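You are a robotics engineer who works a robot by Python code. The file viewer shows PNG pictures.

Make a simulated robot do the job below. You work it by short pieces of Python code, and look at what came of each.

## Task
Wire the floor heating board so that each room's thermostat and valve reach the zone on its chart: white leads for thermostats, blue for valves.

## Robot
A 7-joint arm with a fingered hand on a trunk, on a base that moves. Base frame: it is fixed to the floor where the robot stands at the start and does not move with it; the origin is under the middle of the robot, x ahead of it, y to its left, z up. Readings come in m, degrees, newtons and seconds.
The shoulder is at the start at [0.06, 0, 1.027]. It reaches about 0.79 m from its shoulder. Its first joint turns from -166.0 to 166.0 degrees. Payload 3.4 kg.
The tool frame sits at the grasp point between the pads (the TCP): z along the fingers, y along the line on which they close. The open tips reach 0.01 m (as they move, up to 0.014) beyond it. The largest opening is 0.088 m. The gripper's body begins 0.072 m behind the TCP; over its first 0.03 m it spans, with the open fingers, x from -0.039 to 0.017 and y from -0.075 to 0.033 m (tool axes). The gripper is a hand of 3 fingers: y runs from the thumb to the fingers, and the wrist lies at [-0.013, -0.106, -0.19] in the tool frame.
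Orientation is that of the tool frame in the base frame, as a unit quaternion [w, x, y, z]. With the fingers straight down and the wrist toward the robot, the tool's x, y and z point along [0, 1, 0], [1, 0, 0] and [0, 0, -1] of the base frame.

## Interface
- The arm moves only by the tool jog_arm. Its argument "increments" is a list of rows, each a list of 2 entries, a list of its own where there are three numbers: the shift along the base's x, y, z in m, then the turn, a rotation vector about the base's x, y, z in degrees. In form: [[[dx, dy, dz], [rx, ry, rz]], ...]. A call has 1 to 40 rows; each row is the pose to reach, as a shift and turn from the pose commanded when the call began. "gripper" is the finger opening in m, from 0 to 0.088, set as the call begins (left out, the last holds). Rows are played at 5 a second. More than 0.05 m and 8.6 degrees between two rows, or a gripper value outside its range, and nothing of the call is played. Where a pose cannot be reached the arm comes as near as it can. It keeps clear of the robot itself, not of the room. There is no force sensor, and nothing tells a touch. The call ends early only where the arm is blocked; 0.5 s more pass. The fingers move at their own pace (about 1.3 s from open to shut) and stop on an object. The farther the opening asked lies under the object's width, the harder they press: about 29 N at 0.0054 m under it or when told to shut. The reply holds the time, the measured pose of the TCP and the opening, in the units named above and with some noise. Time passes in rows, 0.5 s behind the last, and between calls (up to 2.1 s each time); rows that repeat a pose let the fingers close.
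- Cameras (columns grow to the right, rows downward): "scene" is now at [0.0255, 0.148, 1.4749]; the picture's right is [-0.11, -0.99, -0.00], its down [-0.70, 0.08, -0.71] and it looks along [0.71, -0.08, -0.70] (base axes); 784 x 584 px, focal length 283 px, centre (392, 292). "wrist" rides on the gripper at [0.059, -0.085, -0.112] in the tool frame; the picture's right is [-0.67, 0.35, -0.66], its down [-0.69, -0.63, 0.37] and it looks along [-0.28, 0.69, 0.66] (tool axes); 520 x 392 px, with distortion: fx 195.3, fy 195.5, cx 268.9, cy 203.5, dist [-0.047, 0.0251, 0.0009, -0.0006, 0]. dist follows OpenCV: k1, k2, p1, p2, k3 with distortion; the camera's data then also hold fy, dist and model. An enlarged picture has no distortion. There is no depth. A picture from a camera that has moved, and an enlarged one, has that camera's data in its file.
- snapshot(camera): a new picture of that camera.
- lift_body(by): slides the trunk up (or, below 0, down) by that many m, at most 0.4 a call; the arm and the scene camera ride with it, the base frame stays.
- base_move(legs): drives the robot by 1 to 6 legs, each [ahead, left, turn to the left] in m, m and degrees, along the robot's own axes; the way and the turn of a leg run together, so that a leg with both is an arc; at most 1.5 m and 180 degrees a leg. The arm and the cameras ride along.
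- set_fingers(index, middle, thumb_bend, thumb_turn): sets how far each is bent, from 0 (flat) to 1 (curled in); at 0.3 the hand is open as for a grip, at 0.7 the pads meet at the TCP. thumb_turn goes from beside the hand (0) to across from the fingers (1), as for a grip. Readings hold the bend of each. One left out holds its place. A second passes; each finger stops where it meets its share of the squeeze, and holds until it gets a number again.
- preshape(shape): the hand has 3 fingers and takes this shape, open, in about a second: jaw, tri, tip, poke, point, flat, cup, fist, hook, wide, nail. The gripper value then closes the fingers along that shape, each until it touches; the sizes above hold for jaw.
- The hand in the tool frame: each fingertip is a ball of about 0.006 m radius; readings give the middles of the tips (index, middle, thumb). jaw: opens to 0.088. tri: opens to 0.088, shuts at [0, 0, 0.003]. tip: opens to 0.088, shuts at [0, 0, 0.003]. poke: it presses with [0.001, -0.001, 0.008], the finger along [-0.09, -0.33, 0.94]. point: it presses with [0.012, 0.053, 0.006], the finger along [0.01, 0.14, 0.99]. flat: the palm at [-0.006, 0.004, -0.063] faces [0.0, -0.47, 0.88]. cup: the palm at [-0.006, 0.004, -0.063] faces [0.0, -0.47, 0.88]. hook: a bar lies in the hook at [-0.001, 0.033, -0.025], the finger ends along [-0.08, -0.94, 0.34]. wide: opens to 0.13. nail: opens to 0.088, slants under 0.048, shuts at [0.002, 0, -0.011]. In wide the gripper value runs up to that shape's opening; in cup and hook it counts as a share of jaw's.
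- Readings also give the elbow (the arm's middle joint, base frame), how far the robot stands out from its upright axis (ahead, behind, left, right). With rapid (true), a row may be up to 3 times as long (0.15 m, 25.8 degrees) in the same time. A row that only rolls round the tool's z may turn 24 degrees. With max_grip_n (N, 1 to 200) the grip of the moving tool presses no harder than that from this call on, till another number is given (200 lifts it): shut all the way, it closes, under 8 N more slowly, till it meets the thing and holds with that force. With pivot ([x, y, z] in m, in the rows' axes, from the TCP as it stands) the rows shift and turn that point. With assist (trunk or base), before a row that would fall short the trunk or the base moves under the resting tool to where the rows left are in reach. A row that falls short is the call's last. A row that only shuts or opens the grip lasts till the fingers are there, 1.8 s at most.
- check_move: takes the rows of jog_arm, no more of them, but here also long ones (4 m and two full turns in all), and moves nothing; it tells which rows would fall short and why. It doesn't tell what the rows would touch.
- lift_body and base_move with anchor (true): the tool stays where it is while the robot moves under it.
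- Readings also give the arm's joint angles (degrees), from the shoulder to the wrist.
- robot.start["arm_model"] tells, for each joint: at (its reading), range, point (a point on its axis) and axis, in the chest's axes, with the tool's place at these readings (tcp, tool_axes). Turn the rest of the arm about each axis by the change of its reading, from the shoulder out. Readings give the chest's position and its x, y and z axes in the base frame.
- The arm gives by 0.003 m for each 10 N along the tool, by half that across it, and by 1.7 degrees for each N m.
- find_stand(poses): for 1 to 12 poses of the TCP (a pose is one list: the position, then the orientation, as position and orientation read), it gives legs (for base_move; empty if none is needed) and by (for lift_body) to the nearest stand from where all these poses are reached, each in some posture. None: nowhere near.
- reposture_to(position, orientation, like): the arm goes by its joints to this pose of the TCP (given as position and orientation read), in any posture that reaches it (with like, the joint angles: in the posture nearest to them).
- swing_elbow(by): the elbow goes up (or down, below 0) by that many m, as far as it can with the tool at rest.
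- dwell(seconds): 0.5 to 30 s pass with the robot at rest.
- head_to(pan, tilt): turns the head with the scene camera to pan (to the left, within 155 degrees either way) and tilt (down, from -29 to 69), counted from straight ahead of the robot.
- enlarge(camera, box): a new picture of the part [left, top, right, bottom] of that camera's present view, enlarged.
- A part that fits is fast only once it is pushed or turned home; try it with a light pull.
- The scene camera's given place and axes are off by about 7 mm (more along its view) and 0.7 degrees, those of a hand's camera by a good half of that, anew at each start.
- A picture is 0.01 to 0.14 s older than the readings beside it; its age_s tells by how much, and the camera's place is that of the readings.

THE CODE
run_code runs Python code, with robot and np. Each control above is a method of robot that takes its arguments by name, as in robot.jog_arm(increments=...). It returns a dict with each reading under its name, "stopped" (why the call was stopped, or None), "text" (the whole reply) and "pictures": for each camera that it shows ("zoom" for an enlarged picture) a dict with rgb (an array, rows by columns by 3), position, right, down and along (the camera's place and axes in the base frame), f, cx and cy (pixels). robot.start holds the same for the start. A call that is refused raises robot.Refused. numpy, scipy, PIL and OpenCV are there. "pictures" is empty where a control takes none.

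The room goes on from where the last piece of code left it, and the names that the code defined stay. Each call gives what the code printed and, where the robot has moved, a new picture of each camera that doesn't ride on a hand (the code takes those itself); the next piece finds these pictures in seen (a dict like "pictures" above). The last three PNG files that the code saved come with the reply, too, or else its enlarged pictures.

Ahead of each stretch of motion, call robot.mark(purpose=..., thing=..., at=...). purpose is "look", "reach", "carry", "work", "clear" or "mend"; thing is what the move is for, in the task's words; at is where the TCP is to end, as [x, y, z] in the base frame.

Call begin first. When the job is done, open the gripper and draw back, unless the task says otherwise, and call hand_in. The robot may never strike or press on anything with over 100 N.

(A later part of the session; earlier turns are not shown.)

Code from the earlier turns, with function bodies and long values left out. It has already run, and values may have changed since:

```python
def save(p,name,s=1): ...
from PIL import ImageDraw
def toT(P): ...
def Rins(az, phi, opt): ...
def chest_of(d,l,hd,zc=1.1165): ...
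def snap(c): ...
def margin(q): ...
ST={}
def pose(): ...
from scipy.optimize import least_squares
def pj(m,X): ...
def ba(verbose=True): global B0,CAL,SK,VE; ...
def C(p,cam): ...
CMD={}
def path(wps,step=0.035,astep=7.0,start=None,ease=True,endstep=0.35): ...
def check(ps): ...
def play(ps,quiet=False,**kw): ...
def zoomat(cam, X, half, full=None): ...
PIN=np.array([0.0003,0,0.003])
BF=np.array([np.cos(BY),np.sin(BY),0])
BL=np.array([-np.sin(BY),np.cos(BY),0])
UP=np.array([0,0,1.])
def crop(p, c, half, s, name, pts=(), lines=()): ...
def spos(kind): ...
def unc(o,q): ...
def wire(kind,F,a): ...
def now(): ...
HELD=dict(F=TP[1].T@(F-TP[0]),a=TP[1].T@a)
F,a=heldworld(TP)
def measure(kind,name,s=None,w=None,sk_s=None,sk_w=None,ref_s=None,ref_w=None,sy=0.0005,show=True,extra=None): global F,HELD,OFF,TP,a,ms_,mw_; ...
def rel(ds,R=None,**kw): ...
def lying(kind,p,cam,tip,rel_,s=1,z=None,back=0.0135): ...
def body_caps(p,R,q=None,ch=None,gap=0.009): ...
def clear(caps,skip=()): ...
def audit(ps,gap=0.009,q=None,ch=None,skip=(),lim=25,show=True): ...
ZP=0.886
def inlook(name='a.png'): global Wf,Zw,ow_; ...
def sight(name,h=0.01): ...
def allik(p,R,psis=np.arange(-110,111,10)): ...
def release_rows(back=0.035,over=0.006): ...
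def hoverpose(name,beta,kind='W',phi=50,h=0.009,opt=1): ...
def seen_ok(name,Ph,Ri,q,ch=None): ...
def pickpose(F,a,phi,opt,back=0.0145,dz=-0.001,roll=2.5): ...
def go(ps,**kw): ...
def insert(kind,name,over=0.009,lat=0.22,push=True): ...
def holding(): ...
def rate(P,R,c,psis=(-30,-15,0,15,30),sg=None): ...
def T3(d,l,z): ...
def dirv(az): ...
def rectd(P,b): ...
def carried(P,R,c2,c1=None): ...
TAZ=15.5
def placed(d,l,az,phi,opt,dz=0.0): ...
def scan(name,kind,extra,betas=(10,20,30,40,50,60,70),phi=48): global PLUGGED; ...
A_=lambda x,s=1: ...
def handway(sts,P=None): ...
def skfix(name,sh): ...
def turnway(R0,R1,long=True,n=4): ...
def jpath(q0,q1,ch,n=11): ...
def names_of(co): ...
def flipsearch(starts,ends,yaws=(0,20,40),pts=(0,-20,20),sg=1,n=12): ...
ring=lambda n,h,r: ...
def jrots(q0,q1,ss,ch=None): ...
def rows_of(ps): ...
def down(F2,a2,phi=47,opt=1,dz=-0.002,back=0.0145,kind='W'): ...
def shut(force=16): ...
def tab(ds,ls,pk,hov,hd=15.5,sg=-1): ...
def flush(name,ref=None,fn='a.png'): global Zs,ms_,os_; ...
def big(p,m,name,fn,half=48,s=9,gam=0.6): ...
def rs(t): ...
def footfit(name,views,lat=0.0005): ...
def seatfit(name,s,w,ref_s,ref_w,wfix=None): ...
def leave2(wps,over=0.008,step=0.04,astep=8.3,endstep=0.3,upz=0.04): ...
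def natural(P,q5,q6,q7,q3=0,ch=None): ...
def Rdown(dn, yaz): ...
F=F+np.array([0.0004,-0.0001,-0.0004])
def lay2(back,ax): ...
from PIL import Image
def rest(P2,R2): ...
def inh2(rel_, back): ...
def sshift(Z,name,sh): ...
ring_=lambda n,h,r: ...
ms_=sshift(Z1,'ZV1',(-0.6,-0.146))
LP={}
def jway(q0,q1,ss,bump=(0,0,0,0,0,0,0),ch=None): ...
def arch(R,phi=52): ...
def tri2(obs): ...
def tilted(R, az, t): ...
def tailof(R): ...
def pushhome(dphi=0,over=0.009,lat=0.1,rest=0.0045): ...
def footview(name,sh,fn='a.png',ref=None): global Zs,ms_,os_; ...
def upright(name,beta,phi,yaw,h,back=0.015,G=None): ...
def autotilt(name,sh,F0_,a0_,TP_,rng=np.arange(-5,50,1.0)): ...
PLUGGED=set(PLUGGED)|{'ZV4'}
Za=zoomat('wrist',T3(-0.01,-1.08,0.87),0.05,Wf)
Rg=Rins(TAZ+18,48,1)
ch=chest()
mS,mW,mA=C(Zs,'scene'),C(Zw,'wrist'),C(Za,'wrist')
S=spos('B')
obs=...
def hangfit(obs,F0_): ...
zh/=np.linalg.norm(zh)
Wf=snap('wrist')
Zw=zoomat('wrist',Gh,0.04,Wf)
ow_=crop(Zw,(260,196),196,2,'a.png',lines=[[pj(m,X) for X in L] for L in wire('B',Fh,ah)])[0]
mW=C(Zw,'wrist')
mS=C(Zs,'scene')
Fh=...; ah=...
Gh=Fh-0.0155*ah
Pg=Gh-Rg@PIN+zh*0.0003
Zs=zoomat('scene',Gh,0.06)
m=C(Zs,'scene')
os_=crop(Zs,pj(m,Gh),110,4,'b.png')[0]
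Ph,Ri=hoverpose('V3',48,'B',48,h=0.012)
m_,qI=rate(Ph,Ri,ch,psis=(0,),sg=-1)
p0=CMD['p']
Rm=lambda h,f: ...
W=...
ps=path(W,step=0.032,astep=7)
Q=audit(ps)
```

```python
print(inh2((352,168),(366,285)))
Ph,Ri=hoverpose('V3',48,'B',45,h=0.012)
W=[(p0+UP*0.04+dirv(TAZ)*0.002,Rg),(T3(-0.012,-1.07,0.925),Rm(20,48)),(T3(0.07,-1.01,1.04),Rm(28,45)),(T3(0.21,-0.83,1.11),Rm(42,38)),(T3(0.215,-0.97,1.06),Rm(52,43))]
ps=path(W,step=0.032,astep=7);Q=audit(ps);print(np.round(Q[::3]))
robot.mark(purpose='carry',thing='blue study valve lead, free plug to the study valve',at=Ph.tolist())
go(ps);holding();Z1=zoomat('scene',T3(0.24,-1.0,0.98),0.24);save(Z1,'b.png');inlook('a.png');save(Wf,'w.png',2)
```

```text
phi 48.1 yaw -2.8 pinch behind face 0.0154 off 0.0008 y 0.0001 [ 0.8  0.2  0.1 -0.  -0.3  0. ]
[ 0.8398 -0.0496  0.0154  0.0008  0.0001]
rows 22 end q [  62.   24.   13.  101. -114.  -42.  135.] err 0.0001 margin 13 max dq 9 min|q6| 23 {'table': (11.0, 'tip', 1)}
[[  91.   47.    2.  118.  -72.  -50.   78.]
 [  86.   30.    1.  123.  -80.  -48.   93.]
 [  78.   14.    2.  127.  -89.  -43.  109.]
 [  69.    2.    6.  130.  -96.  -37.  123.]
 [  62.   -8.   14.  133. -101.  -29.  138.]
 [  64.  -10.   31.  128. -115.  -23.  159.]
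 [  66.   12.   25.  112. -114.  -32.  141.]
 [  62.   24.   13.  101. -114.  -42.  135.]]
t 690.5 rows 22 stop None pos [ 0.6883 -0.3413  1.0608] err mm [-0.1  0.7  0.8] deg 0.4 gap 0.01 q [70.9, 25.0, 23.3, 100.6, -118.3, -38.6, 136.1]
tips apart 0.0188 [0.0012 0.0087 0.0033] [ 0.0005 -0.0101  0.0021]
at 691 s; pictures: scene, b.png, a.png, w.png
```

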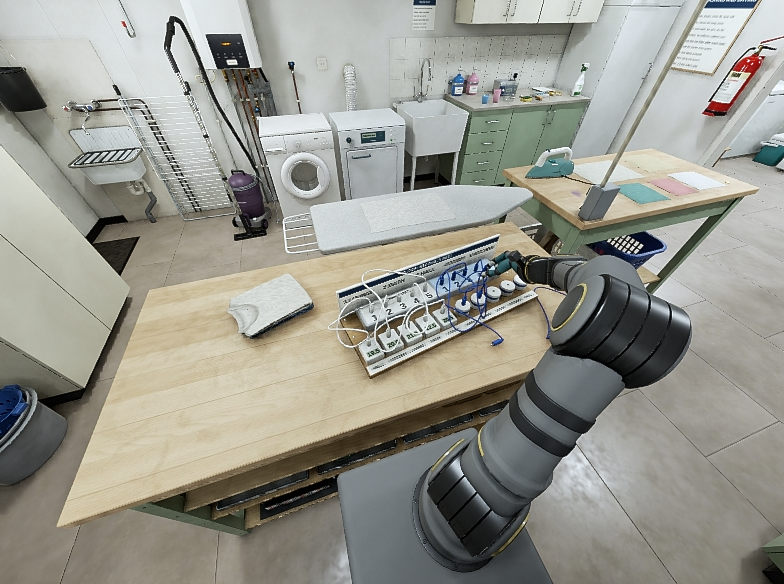

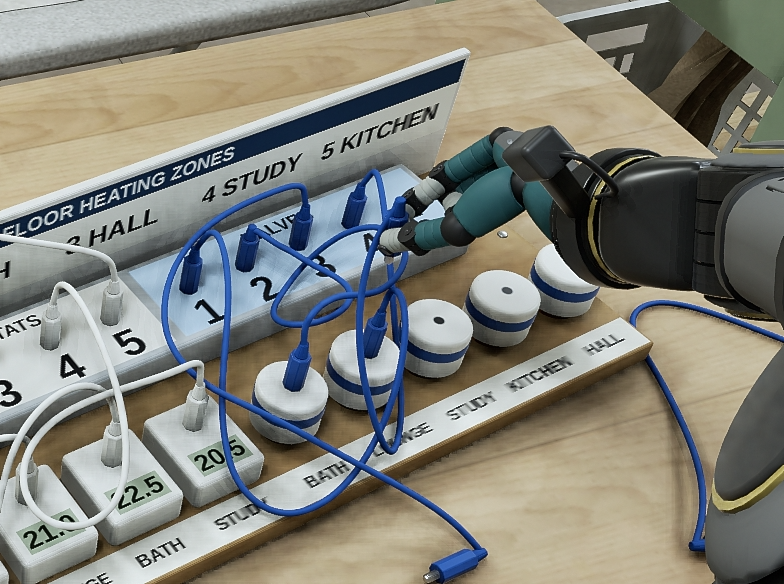

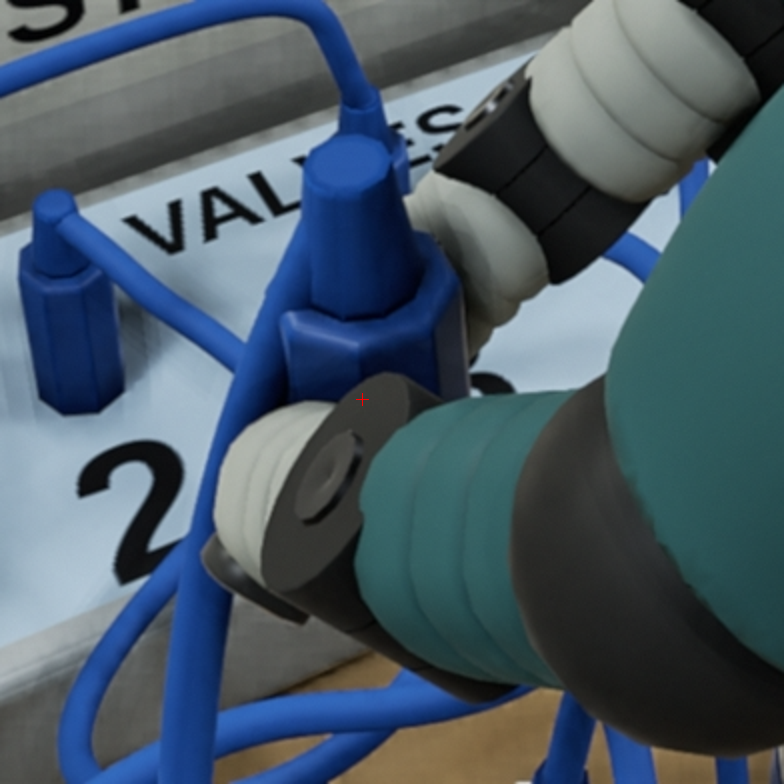

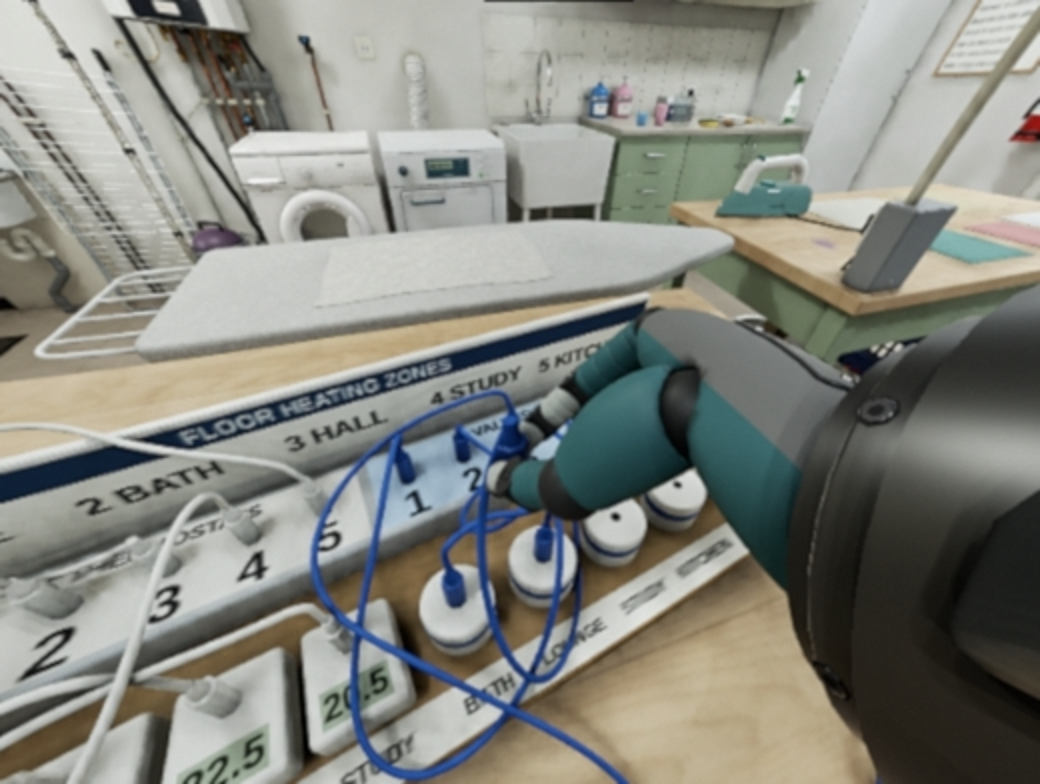

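```python
Ph,Ri=hoverpose('V3',50,'B',46,h=0.012)
ps=path([(Ph+UP*0.04+0.015*BL-0.004*BF,Ri),(Ph+UP*0.012,Ri),(Ph,Ri)],step=0.028,astep=7);Q=audit(ps);seen_ok('V3',Ph,Ri,Q[-1]);go(ps);holding();sight('V3');print(skfix('V3',(0,0)))
```

```text
rows 7 end q [  53.   56.   -6.   64. -108.  -61.  131.] err 0.0000 margin 36 max dq 9 min|q6| 42 {}
vis [(np.float64(15.9), 'tip'), (np.float64(8.6), 'tip'), (np.float64(14.3), 'finger')]
t 692.5 rows 7 stop None pos [ 0.7373 -0.4127  0.9761] err mm [1.8 0.2 0.5] deg 0.3 gap 0.0102 q [66.3, 57.7, 18.0, 63.7, -129.2, -52.5, 136.9]
tips apart 0.0188 [0.0012 0.0087 0.0033] [ 0.0005 -0.0101  0.0021]
(np.float64(484.5866804783518), np.float64(780.8681471097033))
at 692 s; pictures: scene, a.png, b.png, c.png
```

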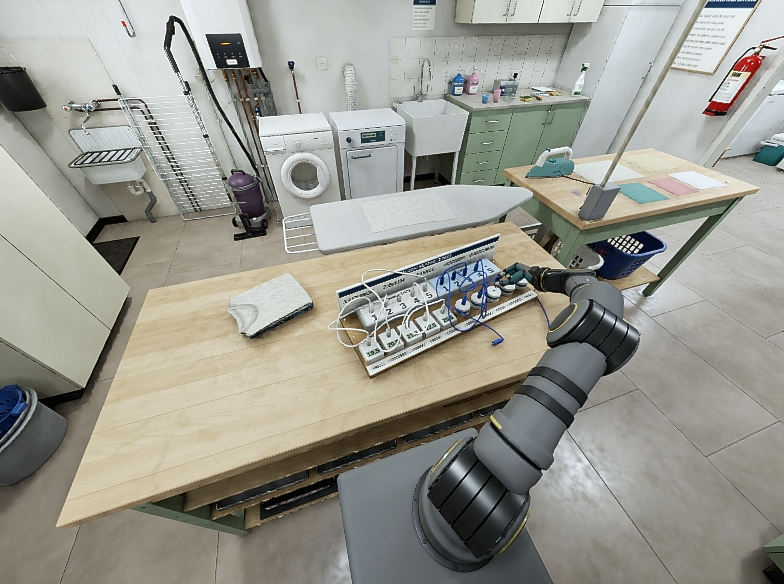

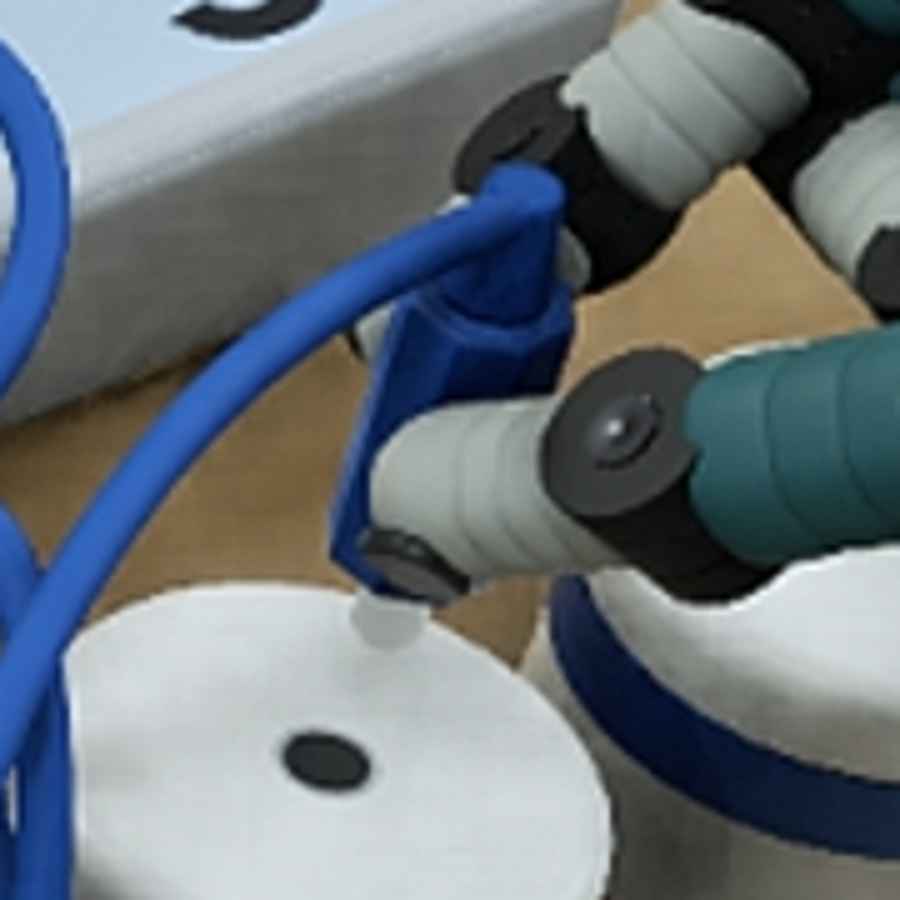

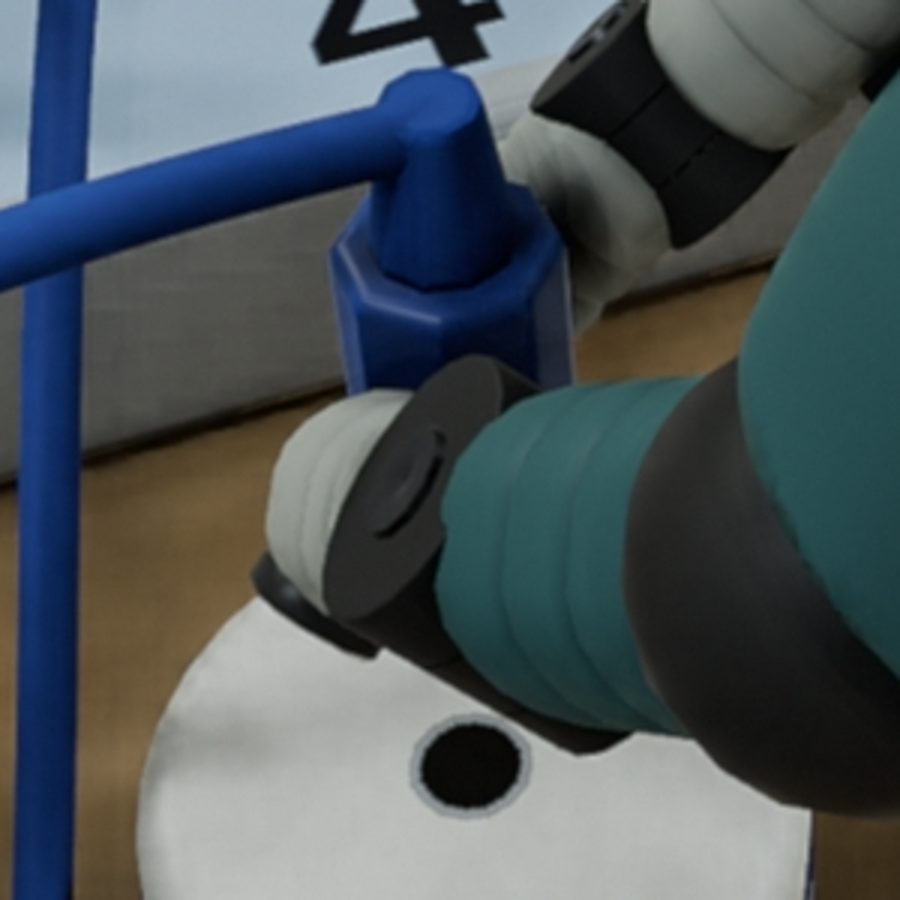

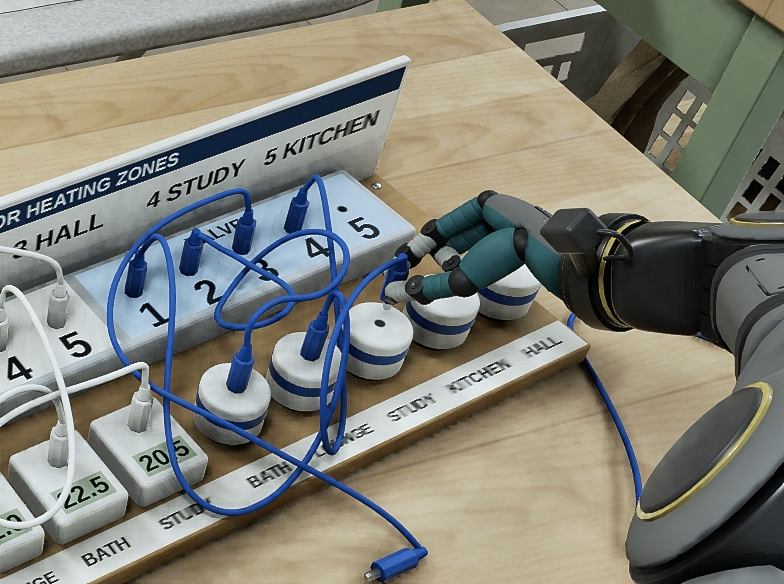

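```python
measure('B','V3',s=dict(tip=(390,615),rel=(522,188),back=(492,291)),w=dict(rel=(429,103),back=(447,245)),sk_w=(471,766),sk_s=(327,762),sy=0.0012)
print(HELD,np.degrees(np.arccos(-a[2])))
```

```text
scene socket shift mm [-0.7301 -0.268 ]
wrist socket shift mm [-0.8778 -0.9606]
res [ 0.1  0.3  0.5  0.9 -0.   0.8 -0.  -0.  -0.3 -1.3  1.2  0.2 -0.2] sd mm [0.37 0.22 0.31]
axis in tool [-0.7413 -0.0227  0.6707] phi 47.9 pinch behind face 0.0159 outward -0.0007
pin end - socket mm [ 1.9347 -1.9438 10.6587] axis [-0.0243 -0.0249 -0.9994]
{'F': array([-0.0114,  0.0009,  0.0129]), 'a': array([-0.7413, -0.0227,  0.6707])} 1.9934974593519668
at 692 s; pictures: c.png
```

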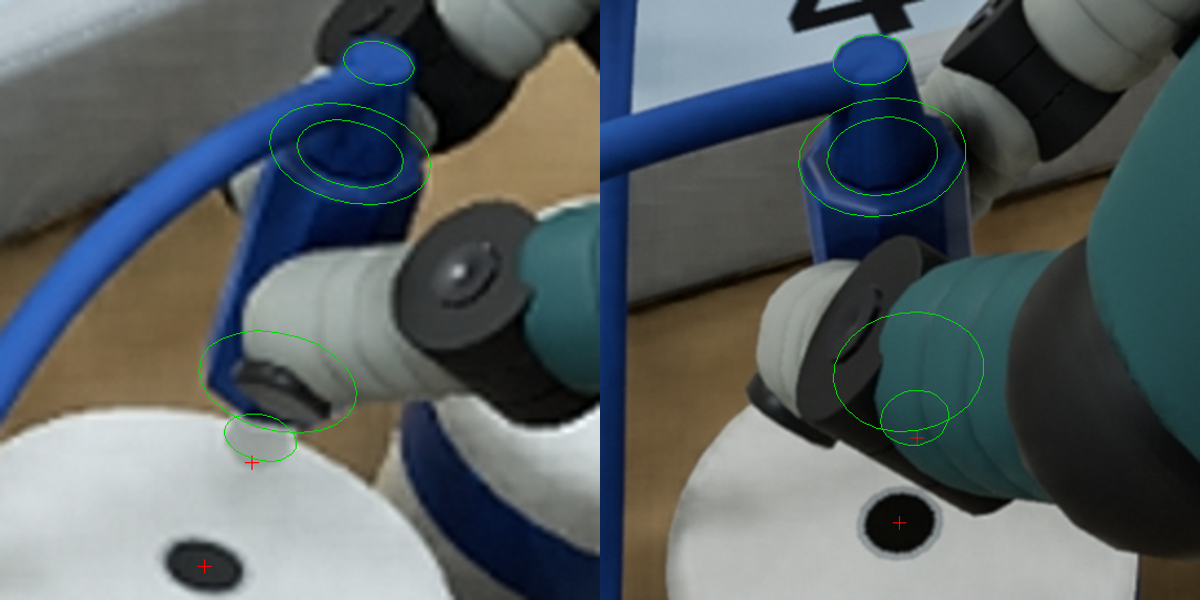

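```python
robot.mark(purpose='work',thing='blue study valve lead into the study valve socket',at=(CMD['p']-UP*0.02).tolist())
F=F-0.5*(pose()[0]-CMD['p'])*[1,1,0]
if insert('B','V3',push=False): pushhome(0,over=0.0105,lat=0.1)
footview('V3',(-0.73,-0.27),'b.png');inlook('a.png')
```

```text
t 693.8 rows 5 stop None pos [ 0.7355 -0.4093  0.9603] err mm [1.  1.6 0.4] deg 0.2 gap 0.0104 q [66.4, 58.7, 18.1, 64.9, -128.2, -51.2, 134.6]
entered: moved [ -1.8   3.4 -15.8] asked [ -1.0463   2.0413 -15.6587]
t 695.2 rows 7 stop None pos [ 0.7365 -0.4102  0.9541] err mm [ 1.8 -0.4  9.2] deg 0.9 gap 0.0087 q [66.2, 60.2, 18.0, 63.8, -127.5, -51.1, 133.6]
pushed: moved [ 1.  -0.9 -6.2]
tips apart 0.0178 [0.0012 0.0087 0.0033] [ 0.0043 -0.0091  0.002 ]
at 695 s; pictures: scene, b.png, a.png
```

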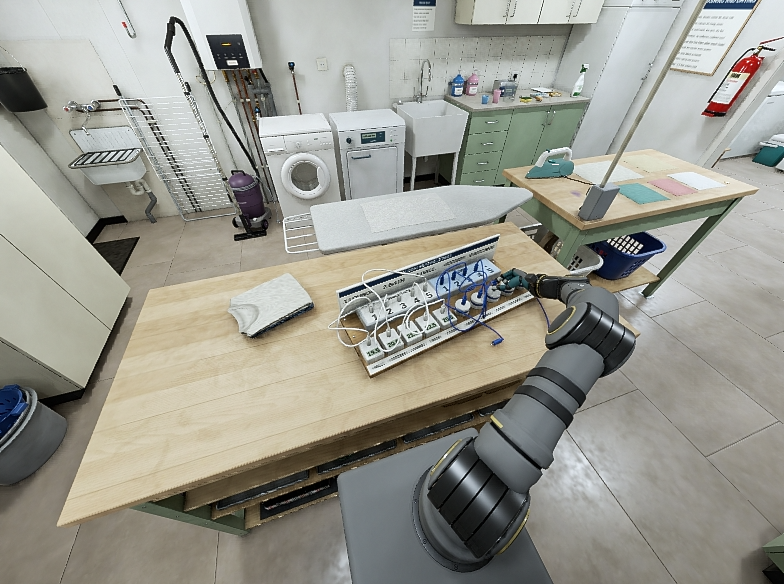

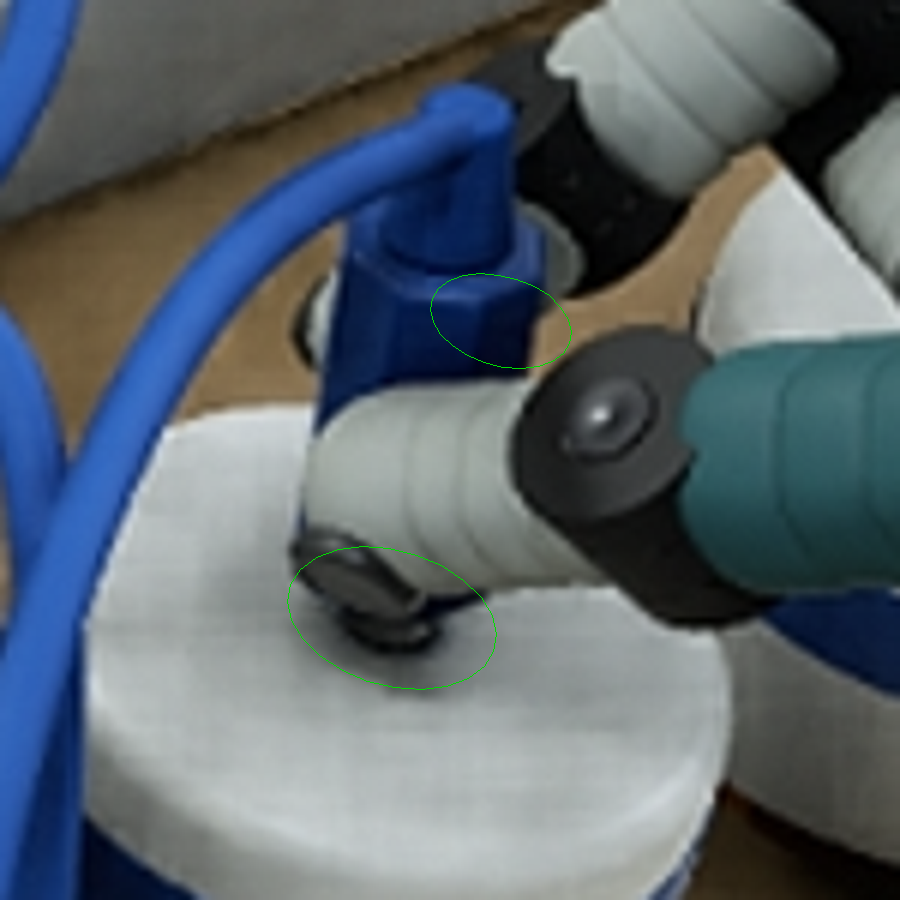

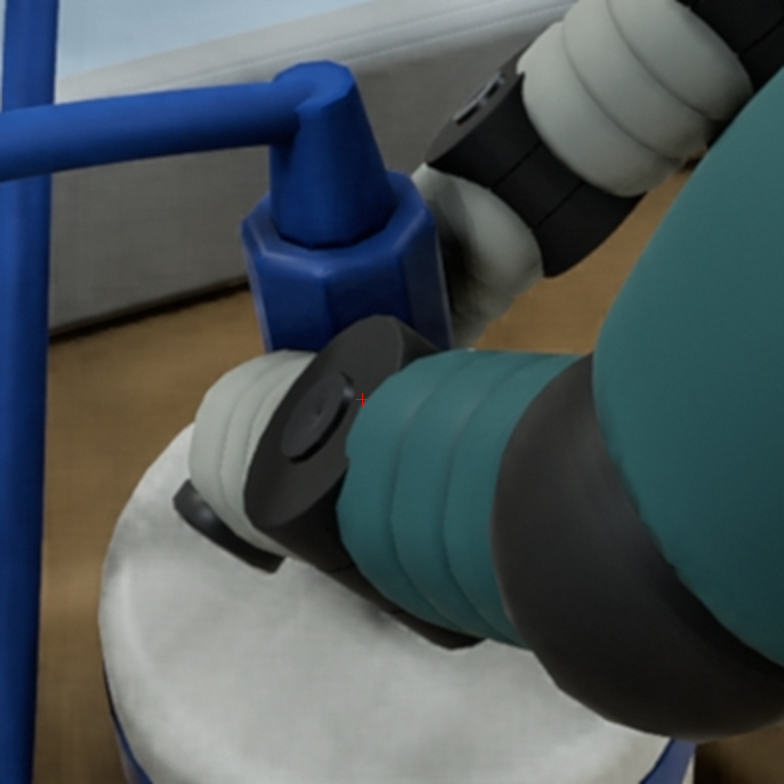

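```python
mS=ms_;mW=C(Zw,'wrist');dep=(SK['V3']-mW['position'])@mW['along'];mW['position']=mW['position']-mW['right']*(-0.00088)-mW['down']*(-0.00096)
def leanfit(name,obs):
    S=spos('B')
    def res(x):
        a_=np.array([-x[1],-x[2],-1.]);a_/=np.linalg.norm(a_);F_=SK[name]-UP*0.002-a_*(x[0]+0.002)+np.array([x[3],x[4],0]);out=[x[3:5]/0.0004]
        for m,o,k,q,sd in obs:
            X=F_+S[k]*a_;out.append((pj(m,X)-unc(o,q))*((X-m['position'])@m['along'])/m['f']/sd)
        return np.concatenate(out)
    f=least_squares(res,np.zeros(5),x_scale=[1e-3,.03,.03,1e-3,1e-3]);sd=np.sqrt(np.diag(np.linalg.inv(f.jac.T@f.jac)))
    print('face height mm %.2f +- %.2f'%(f.x[0]*1000,sd[0]*1000),'top leans deg',np.round(np.degrees(f.x[1:3]),1),'res',np.round(f.fun,1));return f.x
x=leanfit('V3',[(mS,os_,'rel',(466,113),.0003),(mS,os_,'back',(447,236),.0003),(mW,ow_,'rel',(311,88),.0005),(mW,ow_,'back',(335,212),.0005)])
print(pose()[0],CMD['p'],SK['V3'])
```

```text
face height mm 3.56 +- 0.46 top leans deg [7.4 5.6] res [ 0.1 -0.1  0.2  0.5 -0.1  1.8  0.  -2.1 -0.  -1.6]
[ 0.7365 -0.4102  0.9541] [ 0.7347 -0.4098  0.9449] [ 0.7361 -0.4106  0.9372]
at 695 s; pictures: none, as the robot has not moved
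```

```python
robot.mark(purpose='mend',thing='blue study valve lead in the study valve socket',at=[0.7331,-0.4117,0.9525])
R=CMD['R'];xy=np.array([0.7331,-0.4118,0])
play([(np.array([0.7345,-0.4102,0.951]),R),(xy+UP*0.9555,R),(xy+UP*0.9555,R),(xy+UP*0.9525,R),(xy+UP*0.949,R),(xy+UP*0.9455,R),(xy+UP*0.943,R),(xy+UP*0.943,R)]);holding()
footview('V3',(-0.73,-0.27),'b.png');inlook('a.png')
```

```text
t 697.0 rows 8 stop None pos [ 0.7353 -0.4115  0.9501] err mm [2.2 0.3 7.1] deg 0.9 gap 0.0086 q [67.6, 61.2, 19.9, 63.8, -129.2, -50.3, 133.5]
tips apart 0.0162 [0.0012 0.0087 0.0033] [ 0.0042 -0.0075  0.0021]
at 697 s; pictures: scene, b.png, a.png
```

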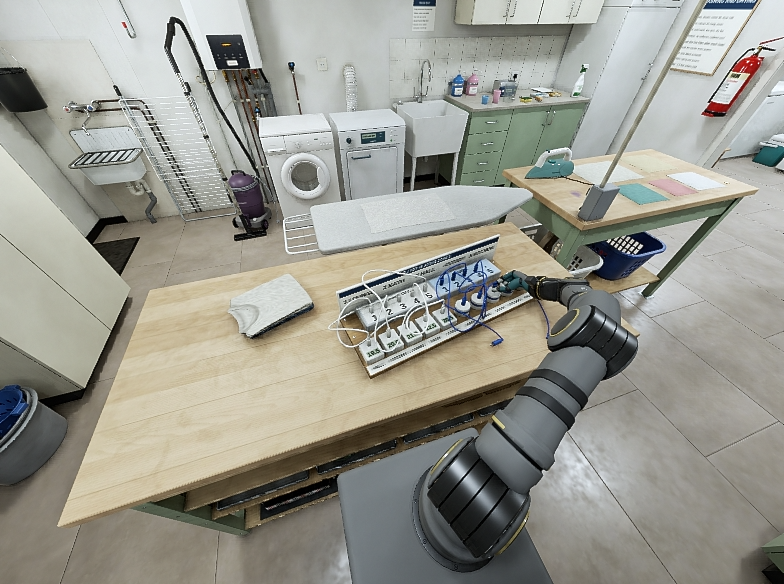

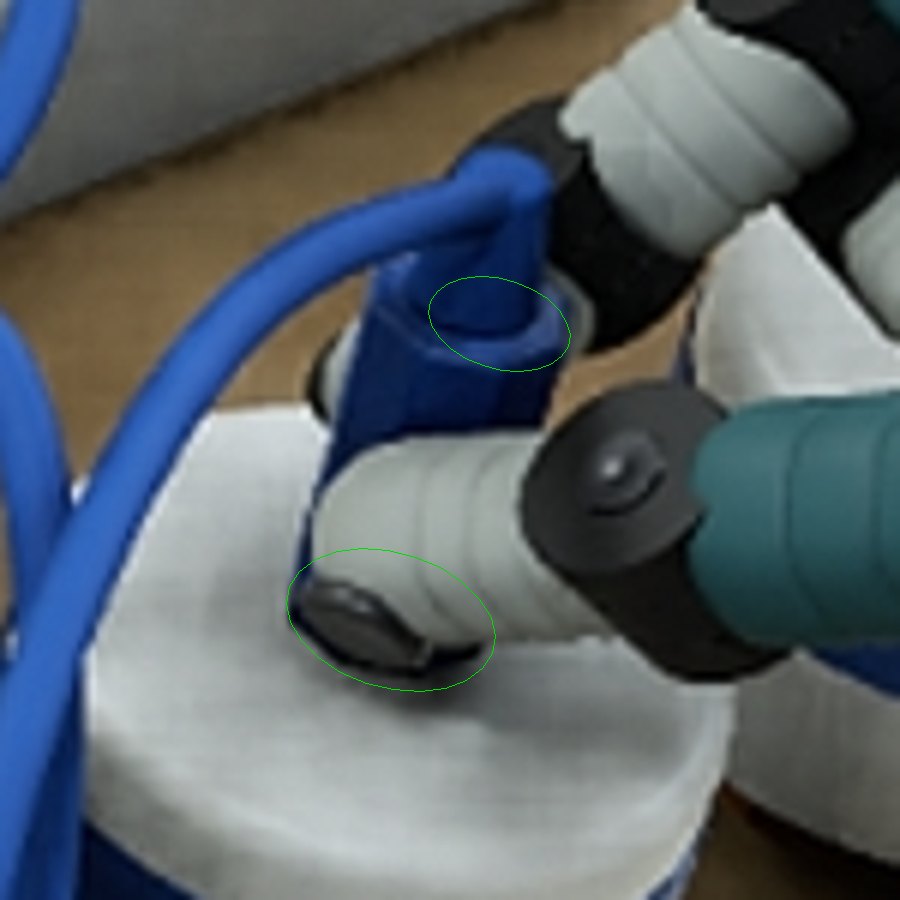

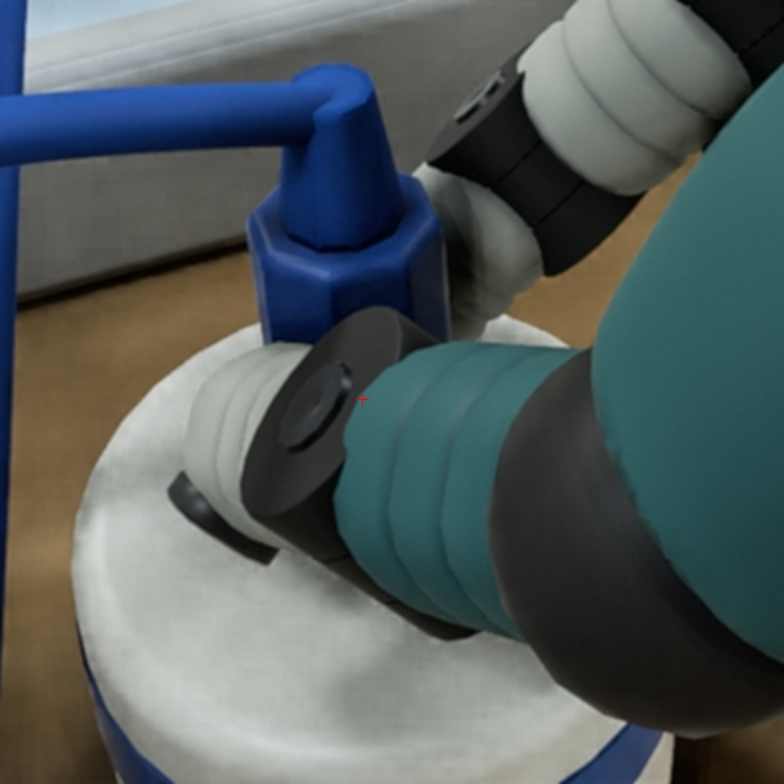

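```python
def wcam(name,sh):
    m=C(Zw,'wrist');m['position']=m['position']-m['right']*sh[0]*1e-3-m['down']*sh[1]*1e-3;return m
mW=wcam('V3',(-0.88,-0.96))
x=leanfit('V3',[(ms_,os_,'rel',(505,177),.0003),(ms_,os_,'back',(480,298),.0003),(mW,ow_,'rel',(330,90),.0005),(mW,ow_,'back',(345,215),.0005)])
o2,im=crop(Zs,pj(ms_,SK['V3']+UP*0.002),36,12,None);im=Image.fromarray(np.clip((np.array(im)/255.)**0.6*255,0,255).astype(np.uint8));d_=ImageDraw.Draw(im);d_.line([tuple((np.array(q)-o2[:2])*12) for q in ring_('V3',0,0.0065)],fill=(0,220,0));im.save('a.png')
```

```text
face height mm 0.06 +- 0.47 top leans deg [4.4 1.9] res [-0.1 -0.3  0.8  0.8 -0.9  1.4  0.  -1.7  0.  -1.9]
at 697 s; pictures: a.png
```

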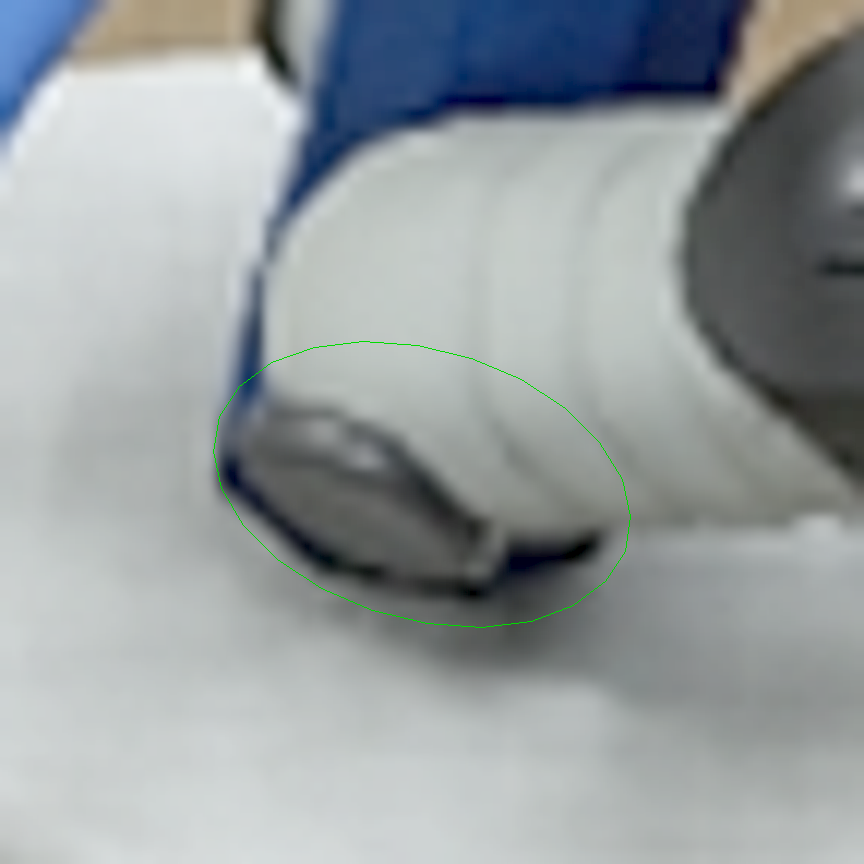

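```python
rel([(-0.0008,-0.0003,0),(-0.0016,-0.0005,-0.001),(-0.0016,-0.0005,-0.0015)]);holding()
footview('V3',(-0.73,-0.27),'b.png')
o2,im=crop(Zs,pj(ms_,SK['V3']+UP*0.002),36,12,None);im=Image.fromarray(np.clip((np.array(im)/255.)**0.6*255,0,255).astype(np.uint8));d_=ImageDraw.Draw(im);d_.line([tuple((np.array(q)-o2[:2])*12) for q in ring_('V3',0,0.0065)],fill=(0,220,0));im.save('a.png')
save(zoomat('scene',T3(0.15,-1.2,0.93),0.27),'c.png')
```

```text
t 697.7 rows 3 stop None pos [ 0.7358 -0.4122  0.9502] err mm [4.3 0.1 8.7] deg 0.9 gap 0.0086 q [67.7, 61.2, 19.9, 63.9, -129.0, -50.3, 133.2]
tips apart 0.0166 [0.0012 0.0087 0.0033] [ 0.0048 -0.0079  0.0026]
at 698 s; pictures: scene, b.png, a.png, c.png
```

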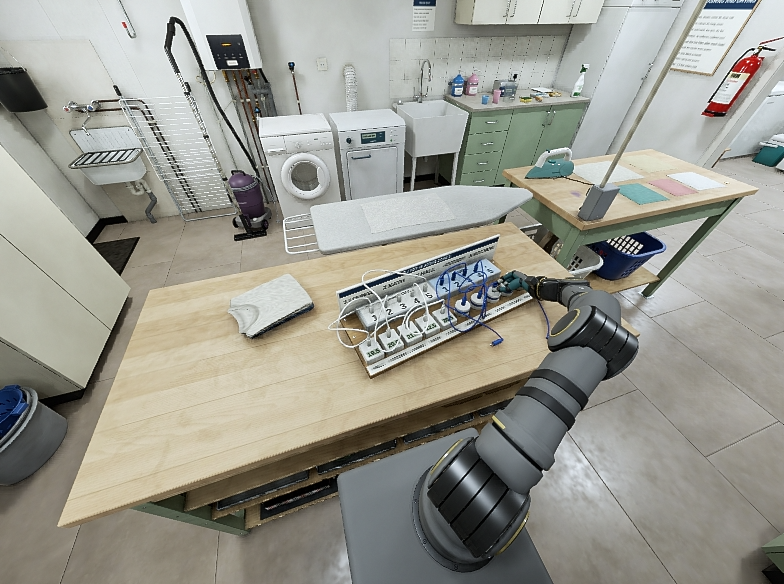

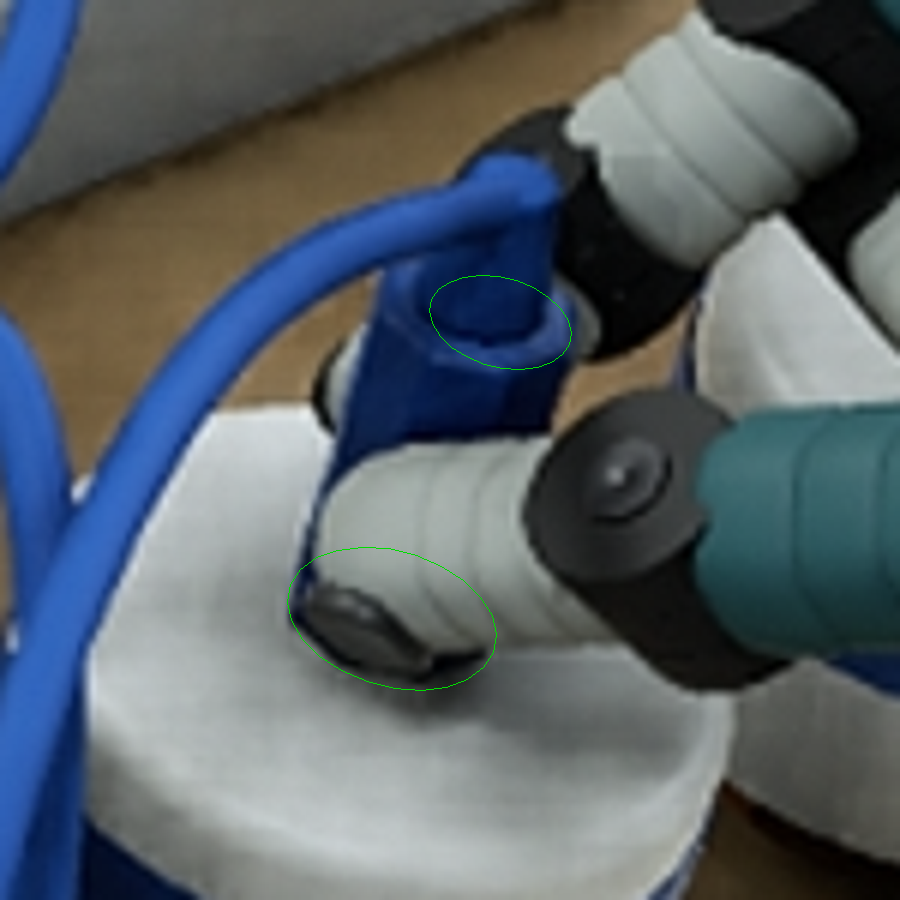

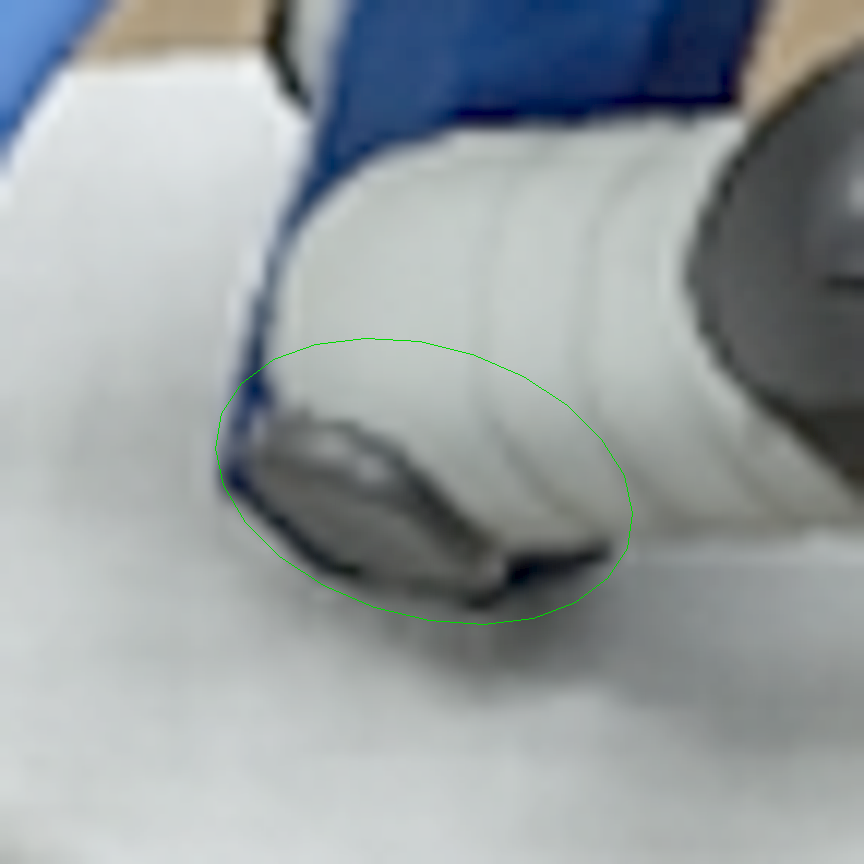

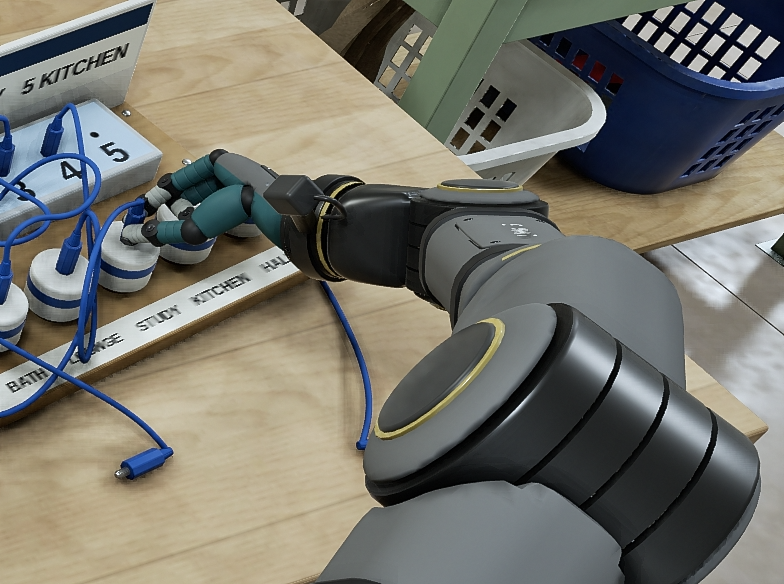

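```python
PLUGGED=set(PLUGGED)|{'V3'};old=set(PLUGGED)
pk=[pickpose(*LP['B3l'],47,1,back=0.015),placed(0.11,-1.375,205,47,1),placed(0.13,-1.35,230,47,1)]
for sg in(-1,1): tab([-0.26,-0.28],[-0.76,-0.79,-0.82],pk,[('ZV5',(25,35,45,55)),('V4',(35,50,60))],sg=sg)
scan('ZV5','B',[],(20,30,40,50,60),48);scan('V4','B',['ZV5'],(30,40,50,60),48);scan('V5','B',['ZV5','V4'],(20,40,60,80),48)
Zs=zoomat('scene',T3(0.1,-0.96,ZP),0.06);save(Zs,'a.png')
```

```text
-0.26 -0.76 [20, -99, 33] ZV5 25:37/7/-27 35:30/6/-38 45:24/7/-50 55:- | V4 35:47/6/-44 50:41/6/-59 60:37/7/-71
-0.26 -0.79 [14, -99, 47] ZV5 25:45/6/-25 35:36/6/-35 45:31/6/-46 55:24/7/-60 | V4 35:52/5/-43 50:45/6/-56 60:42/7/-67
-0.26 -0.82 [9, 38, 57] ZV5 25:58/5/-15 35:42/6/-33 45:36/6/-43 55:31/6/-55 | V4 35:46/5/-41 50:49/5/-54 60:46/6/-63
-0.28 -0.76 [23, -99, 26] ZV5 25:30/7/-26 35:24/7/-38 45:15/7/-52 55:- | V4 35:44/6/-43 50:38/6/-59 60:32/7/-71
-0.28 -0.79 [17, -99, 41] ZV5 25:39/6/-24 35:31/7/-34 45:25/6/-46 55:- | V4 35:49/6/-41 50:42/6/-56 60:39/7/-66
-0.28 -0.82 [13, 32, 51] ZV5 25:50/6/-13 35:37/6/-32 45:31/6/-43 55:25/6/-55 | V4 35:50/5/-39 50:47/6/-53 60:43/6/-63
-0.26 -0.76 [-2, -99, 50] ZV5 25:64/7/27 35:58/6/38 45:41/7/50 55:- | V4 35:62/6/44 50:58/6/53 60:44/7/66
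-0.26 -0.79 [0, -99, 56] ZV5 25:65/6/25 35:63/6/35 45:55/6/46 55:32/7/60 | V4 35:54/5/43 50:63/6/49 60:51/7/60
-0.26 -0.82 [2, 44, 61] ZV5 25:58/5/15 35:67/6/33 45:61/6/43 55:49/6/55 | V4 35:46/5/41 50:60/5/54 60:56/6/56
-0.28 -0.76 [2, -99, 46] ZV5 25:60/7/26 35:51/7/38 45:26/7/52 55:- | V4 35:66/6/43 50:55/6/53 60:38/7/71
-0.28 -0.79 [4, -99, 53] ZV5 25:65/6/24 35:59/7/34 45:46/6/46 55:- | V4 35:58/6/41 50:61/6/48 60:51/7/61
-0.28 -0.82 [6, 32, 58] ZV5 25:64/6/13 35:64/6/32 45:57/6/43 55:38/6/55 | V4 35:50/5/39 50:63/6/44 60:56/6/56
ZV5 20 {}
ZV5 30 {}
ZV5 40 {}
ZV5 50 {}
ZV5 60 {}
V4 30 {'valves': (5.7, 'tip')}
V4 40 {'valves': (5.7, 'tip')}
V4 50 {'valves': (5.7, 'tip')}
V4 60 {'valves': (5.7, 'tip')}
V5 20 {'valves': (5.7, 'tip')}
V5 40 {'valves': (5.7, 'tip')}
V5 60 {'valves': (5.7, 'tip')}
V5 80 {'valves': (5.7, 'tip')}
at 698 s; pictures: a.png
```

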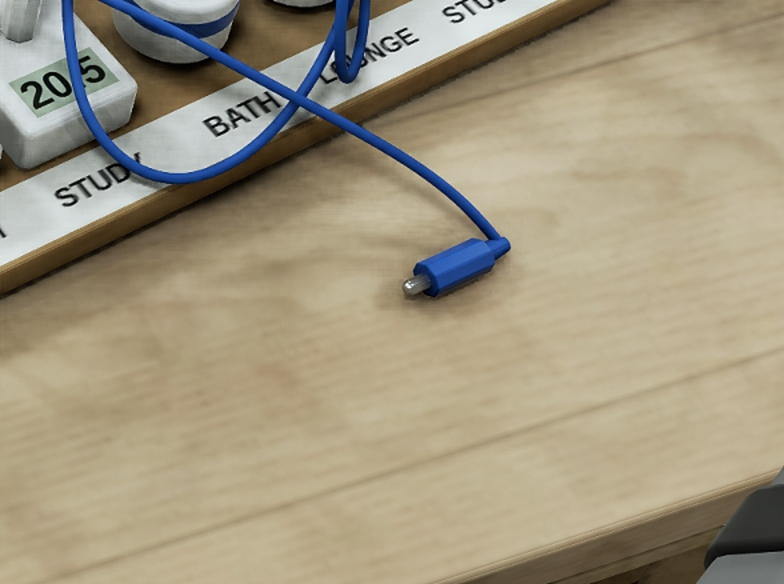

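```python
FK,aK,az=lying('B',Zs,'scene',(411,287),(503,245));print('parked az',(az-TAZ)%360)
c2=chest_of(-0.28,-0.81,15.5,ch[0][2]);Fp,ap=LP['B3l'];Pp,Rp=pickpose(Fp,ap,47,1,back=0.0155)
for psi,q in allik(c2[1].T@(Pp-c2[0]),c2[1].T@Rp,np.array([-30,-15,0,15,30])):
    if q[1]>-10 and q[5]<0: print(psi,np.round(q),round(margin(q).min()))
Pc,Rc=carried(Pp+UP*0.1,Rp,c2);m_,qP=rate(Pc,Rc,ch,psis=(0,),sg=-1);print(m_,np.round(qP),toT(Pc))
pre,bk=release_rows(over=0.0095,back=0.035);pre=[(p+np.array([0.003,0,0])*k,R) for (p,R),k in zip(pre,(0.6,1,1,1))];up=(bk[0]+UP*0.025,bk[1])
qb=audit(pre+path([bk,up],start=pre[-1]),gap=0.022,skip=('V3',))[-1]
W=jway(qb,qP,[0.25,0.5,0.75],bump=(0,-8,0,0,0,0,0))
print([(np.round(toT(p),2).tolist(),round(float(p[2]),2)) for p,R in W])
ps=pre+path([bk,up]+W+[(Pc,Rc)],step=0.04,astep=8.3,start=pre[-1],endstep=0.4)
Q=audit(ps,gap=0.022,skip=('V3',),lim=45);print(np.round(Q[::2]));print(check(ps))
```

```text
len 0.0414 (model 0.0425) az 113.5 face [ 0.5779 -0.375   0.886 ] table [ 0.0998 -0.9722]
parked az 98.02313608096867
-30 [ -3.  42. -46. 133.  -0. -36. -20.] 14
-15 [ 16.  33. -27. 133.   9. -37. -41.] 14
0 [ 43.  30.   0. 133.  17. -39. -61.] 14
15 [ 70.  33.  27. 133.  22. -44. -79.] 14
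30 [ 89.  42.  46. 133.  25. -49. -95.] 14
11.94021431406415 [ 43.   8.   0. 135.  29. -21. -75.] [ 0.0759 -1.0304]
rows 7 end q [  53.   57.  -11.   59. -107.  -67.  134.] err 0.0000 margin 38 max dq 7 min|q6| 53 {'valves': (2.8, 'tip', 0)}
[([0.27, -1.09], 1.13), ([0.24, -1.12], 1.18), ([0.17, -1.11], 1.11)]
rows 25 end q [ 17.  10. -26. 135.  23. -20. -67.] err 0.0000 margin 12 max dq 15 min|q6| 20 {'board': (42.8, 'tip', 0), 'valves': (2.8, 'tip', 0), 'plugV2': (37.8, 'tip', 0)}
[[  64.   60.   13.   64. -123.  -53.  132.]
 [  59.   59.    3.   63. -115.  -57.  130.]
 [  56.   59.   -5.   59. -111.  -64.  132.]
 [  54.   49.   -9.   68. -103.  -62.  124.]
 [  53.   43.   -7.   73.  -93.  -56.  107.]
 [  54.   39.   -3.   77.  -80.  -53.   87.]
 [  53.   32.   -2.   86.  -66.  -47.   65.]
 [  51.   26.   -3.   94.  -48.  -43.   40.]
 [  46.   20.   -7.  102.  -34.  -37.   18.]
 [  38.   16.  -12.  113.  -14.  -33.  -10.]
 [  33.   12.  -16.  121.   -6.  -26.  -27.]
 [  25.   10.  -22.  130.    9.  -21.  -50.]
 [  17.   10.  -26.  135.   23.  -20.  -67.]]
every row is in reach
fingertips at the last pose, as now bent (base frame): [[0.581, -0.438, 0.986], [0.568, -0.408, 1.03], [0.564, -0.435, 0.984]]
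at 698 s; pictures: scene
```

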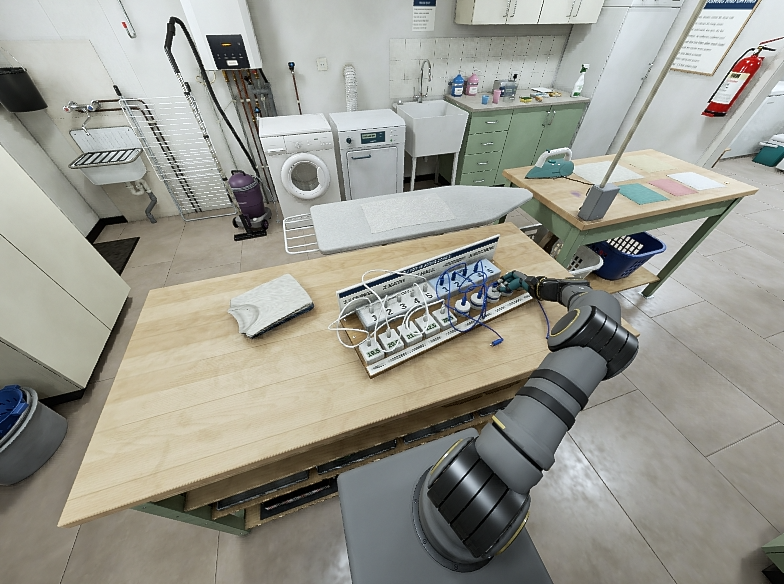

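```python
robot.mark(purpose='clear',thing='blue study valve lead in the study valve',at=up[0].tolist())
go(pre+path([bk,up],start=pre[-1],step=0.03,endstep=0.6),gripper=0.022)
footview('V3',(-0.73,-0.27),'b.png')
def footbig(name,fn='a.png'):
    o2,im=crop(Zs,pj(ms_,SK[name]+UP*0.002),36,12,None);im=Image.fromarray(np.clip((np.array(im)/255.)**0.7*255,0,255).astype(np.uint8));d_=ImageDraw.Draw(im);d_.line([tuple((np.array(q)-o2[:2])*12) for q in ring_(name,0,0.0065)],fill=(0,220,0));im.save(fn);return o2
o2=footbig('V3');save(zoomat('scene',SK['V2']+UP*0.02,0.07),'c.png')
```

```text
t 699.6 rows 7 stop None pos [ 0.7276 -0.4378  1.0003] err mm [ 2.6  0.8 -0. ] deg 0.2 gap 0.0231 q [67.5, 57.4, 16.1, 59.2, -130.3, -57.7, 139.6]
at 700 s; pictures: scene, b.png, a.png, c.png
```

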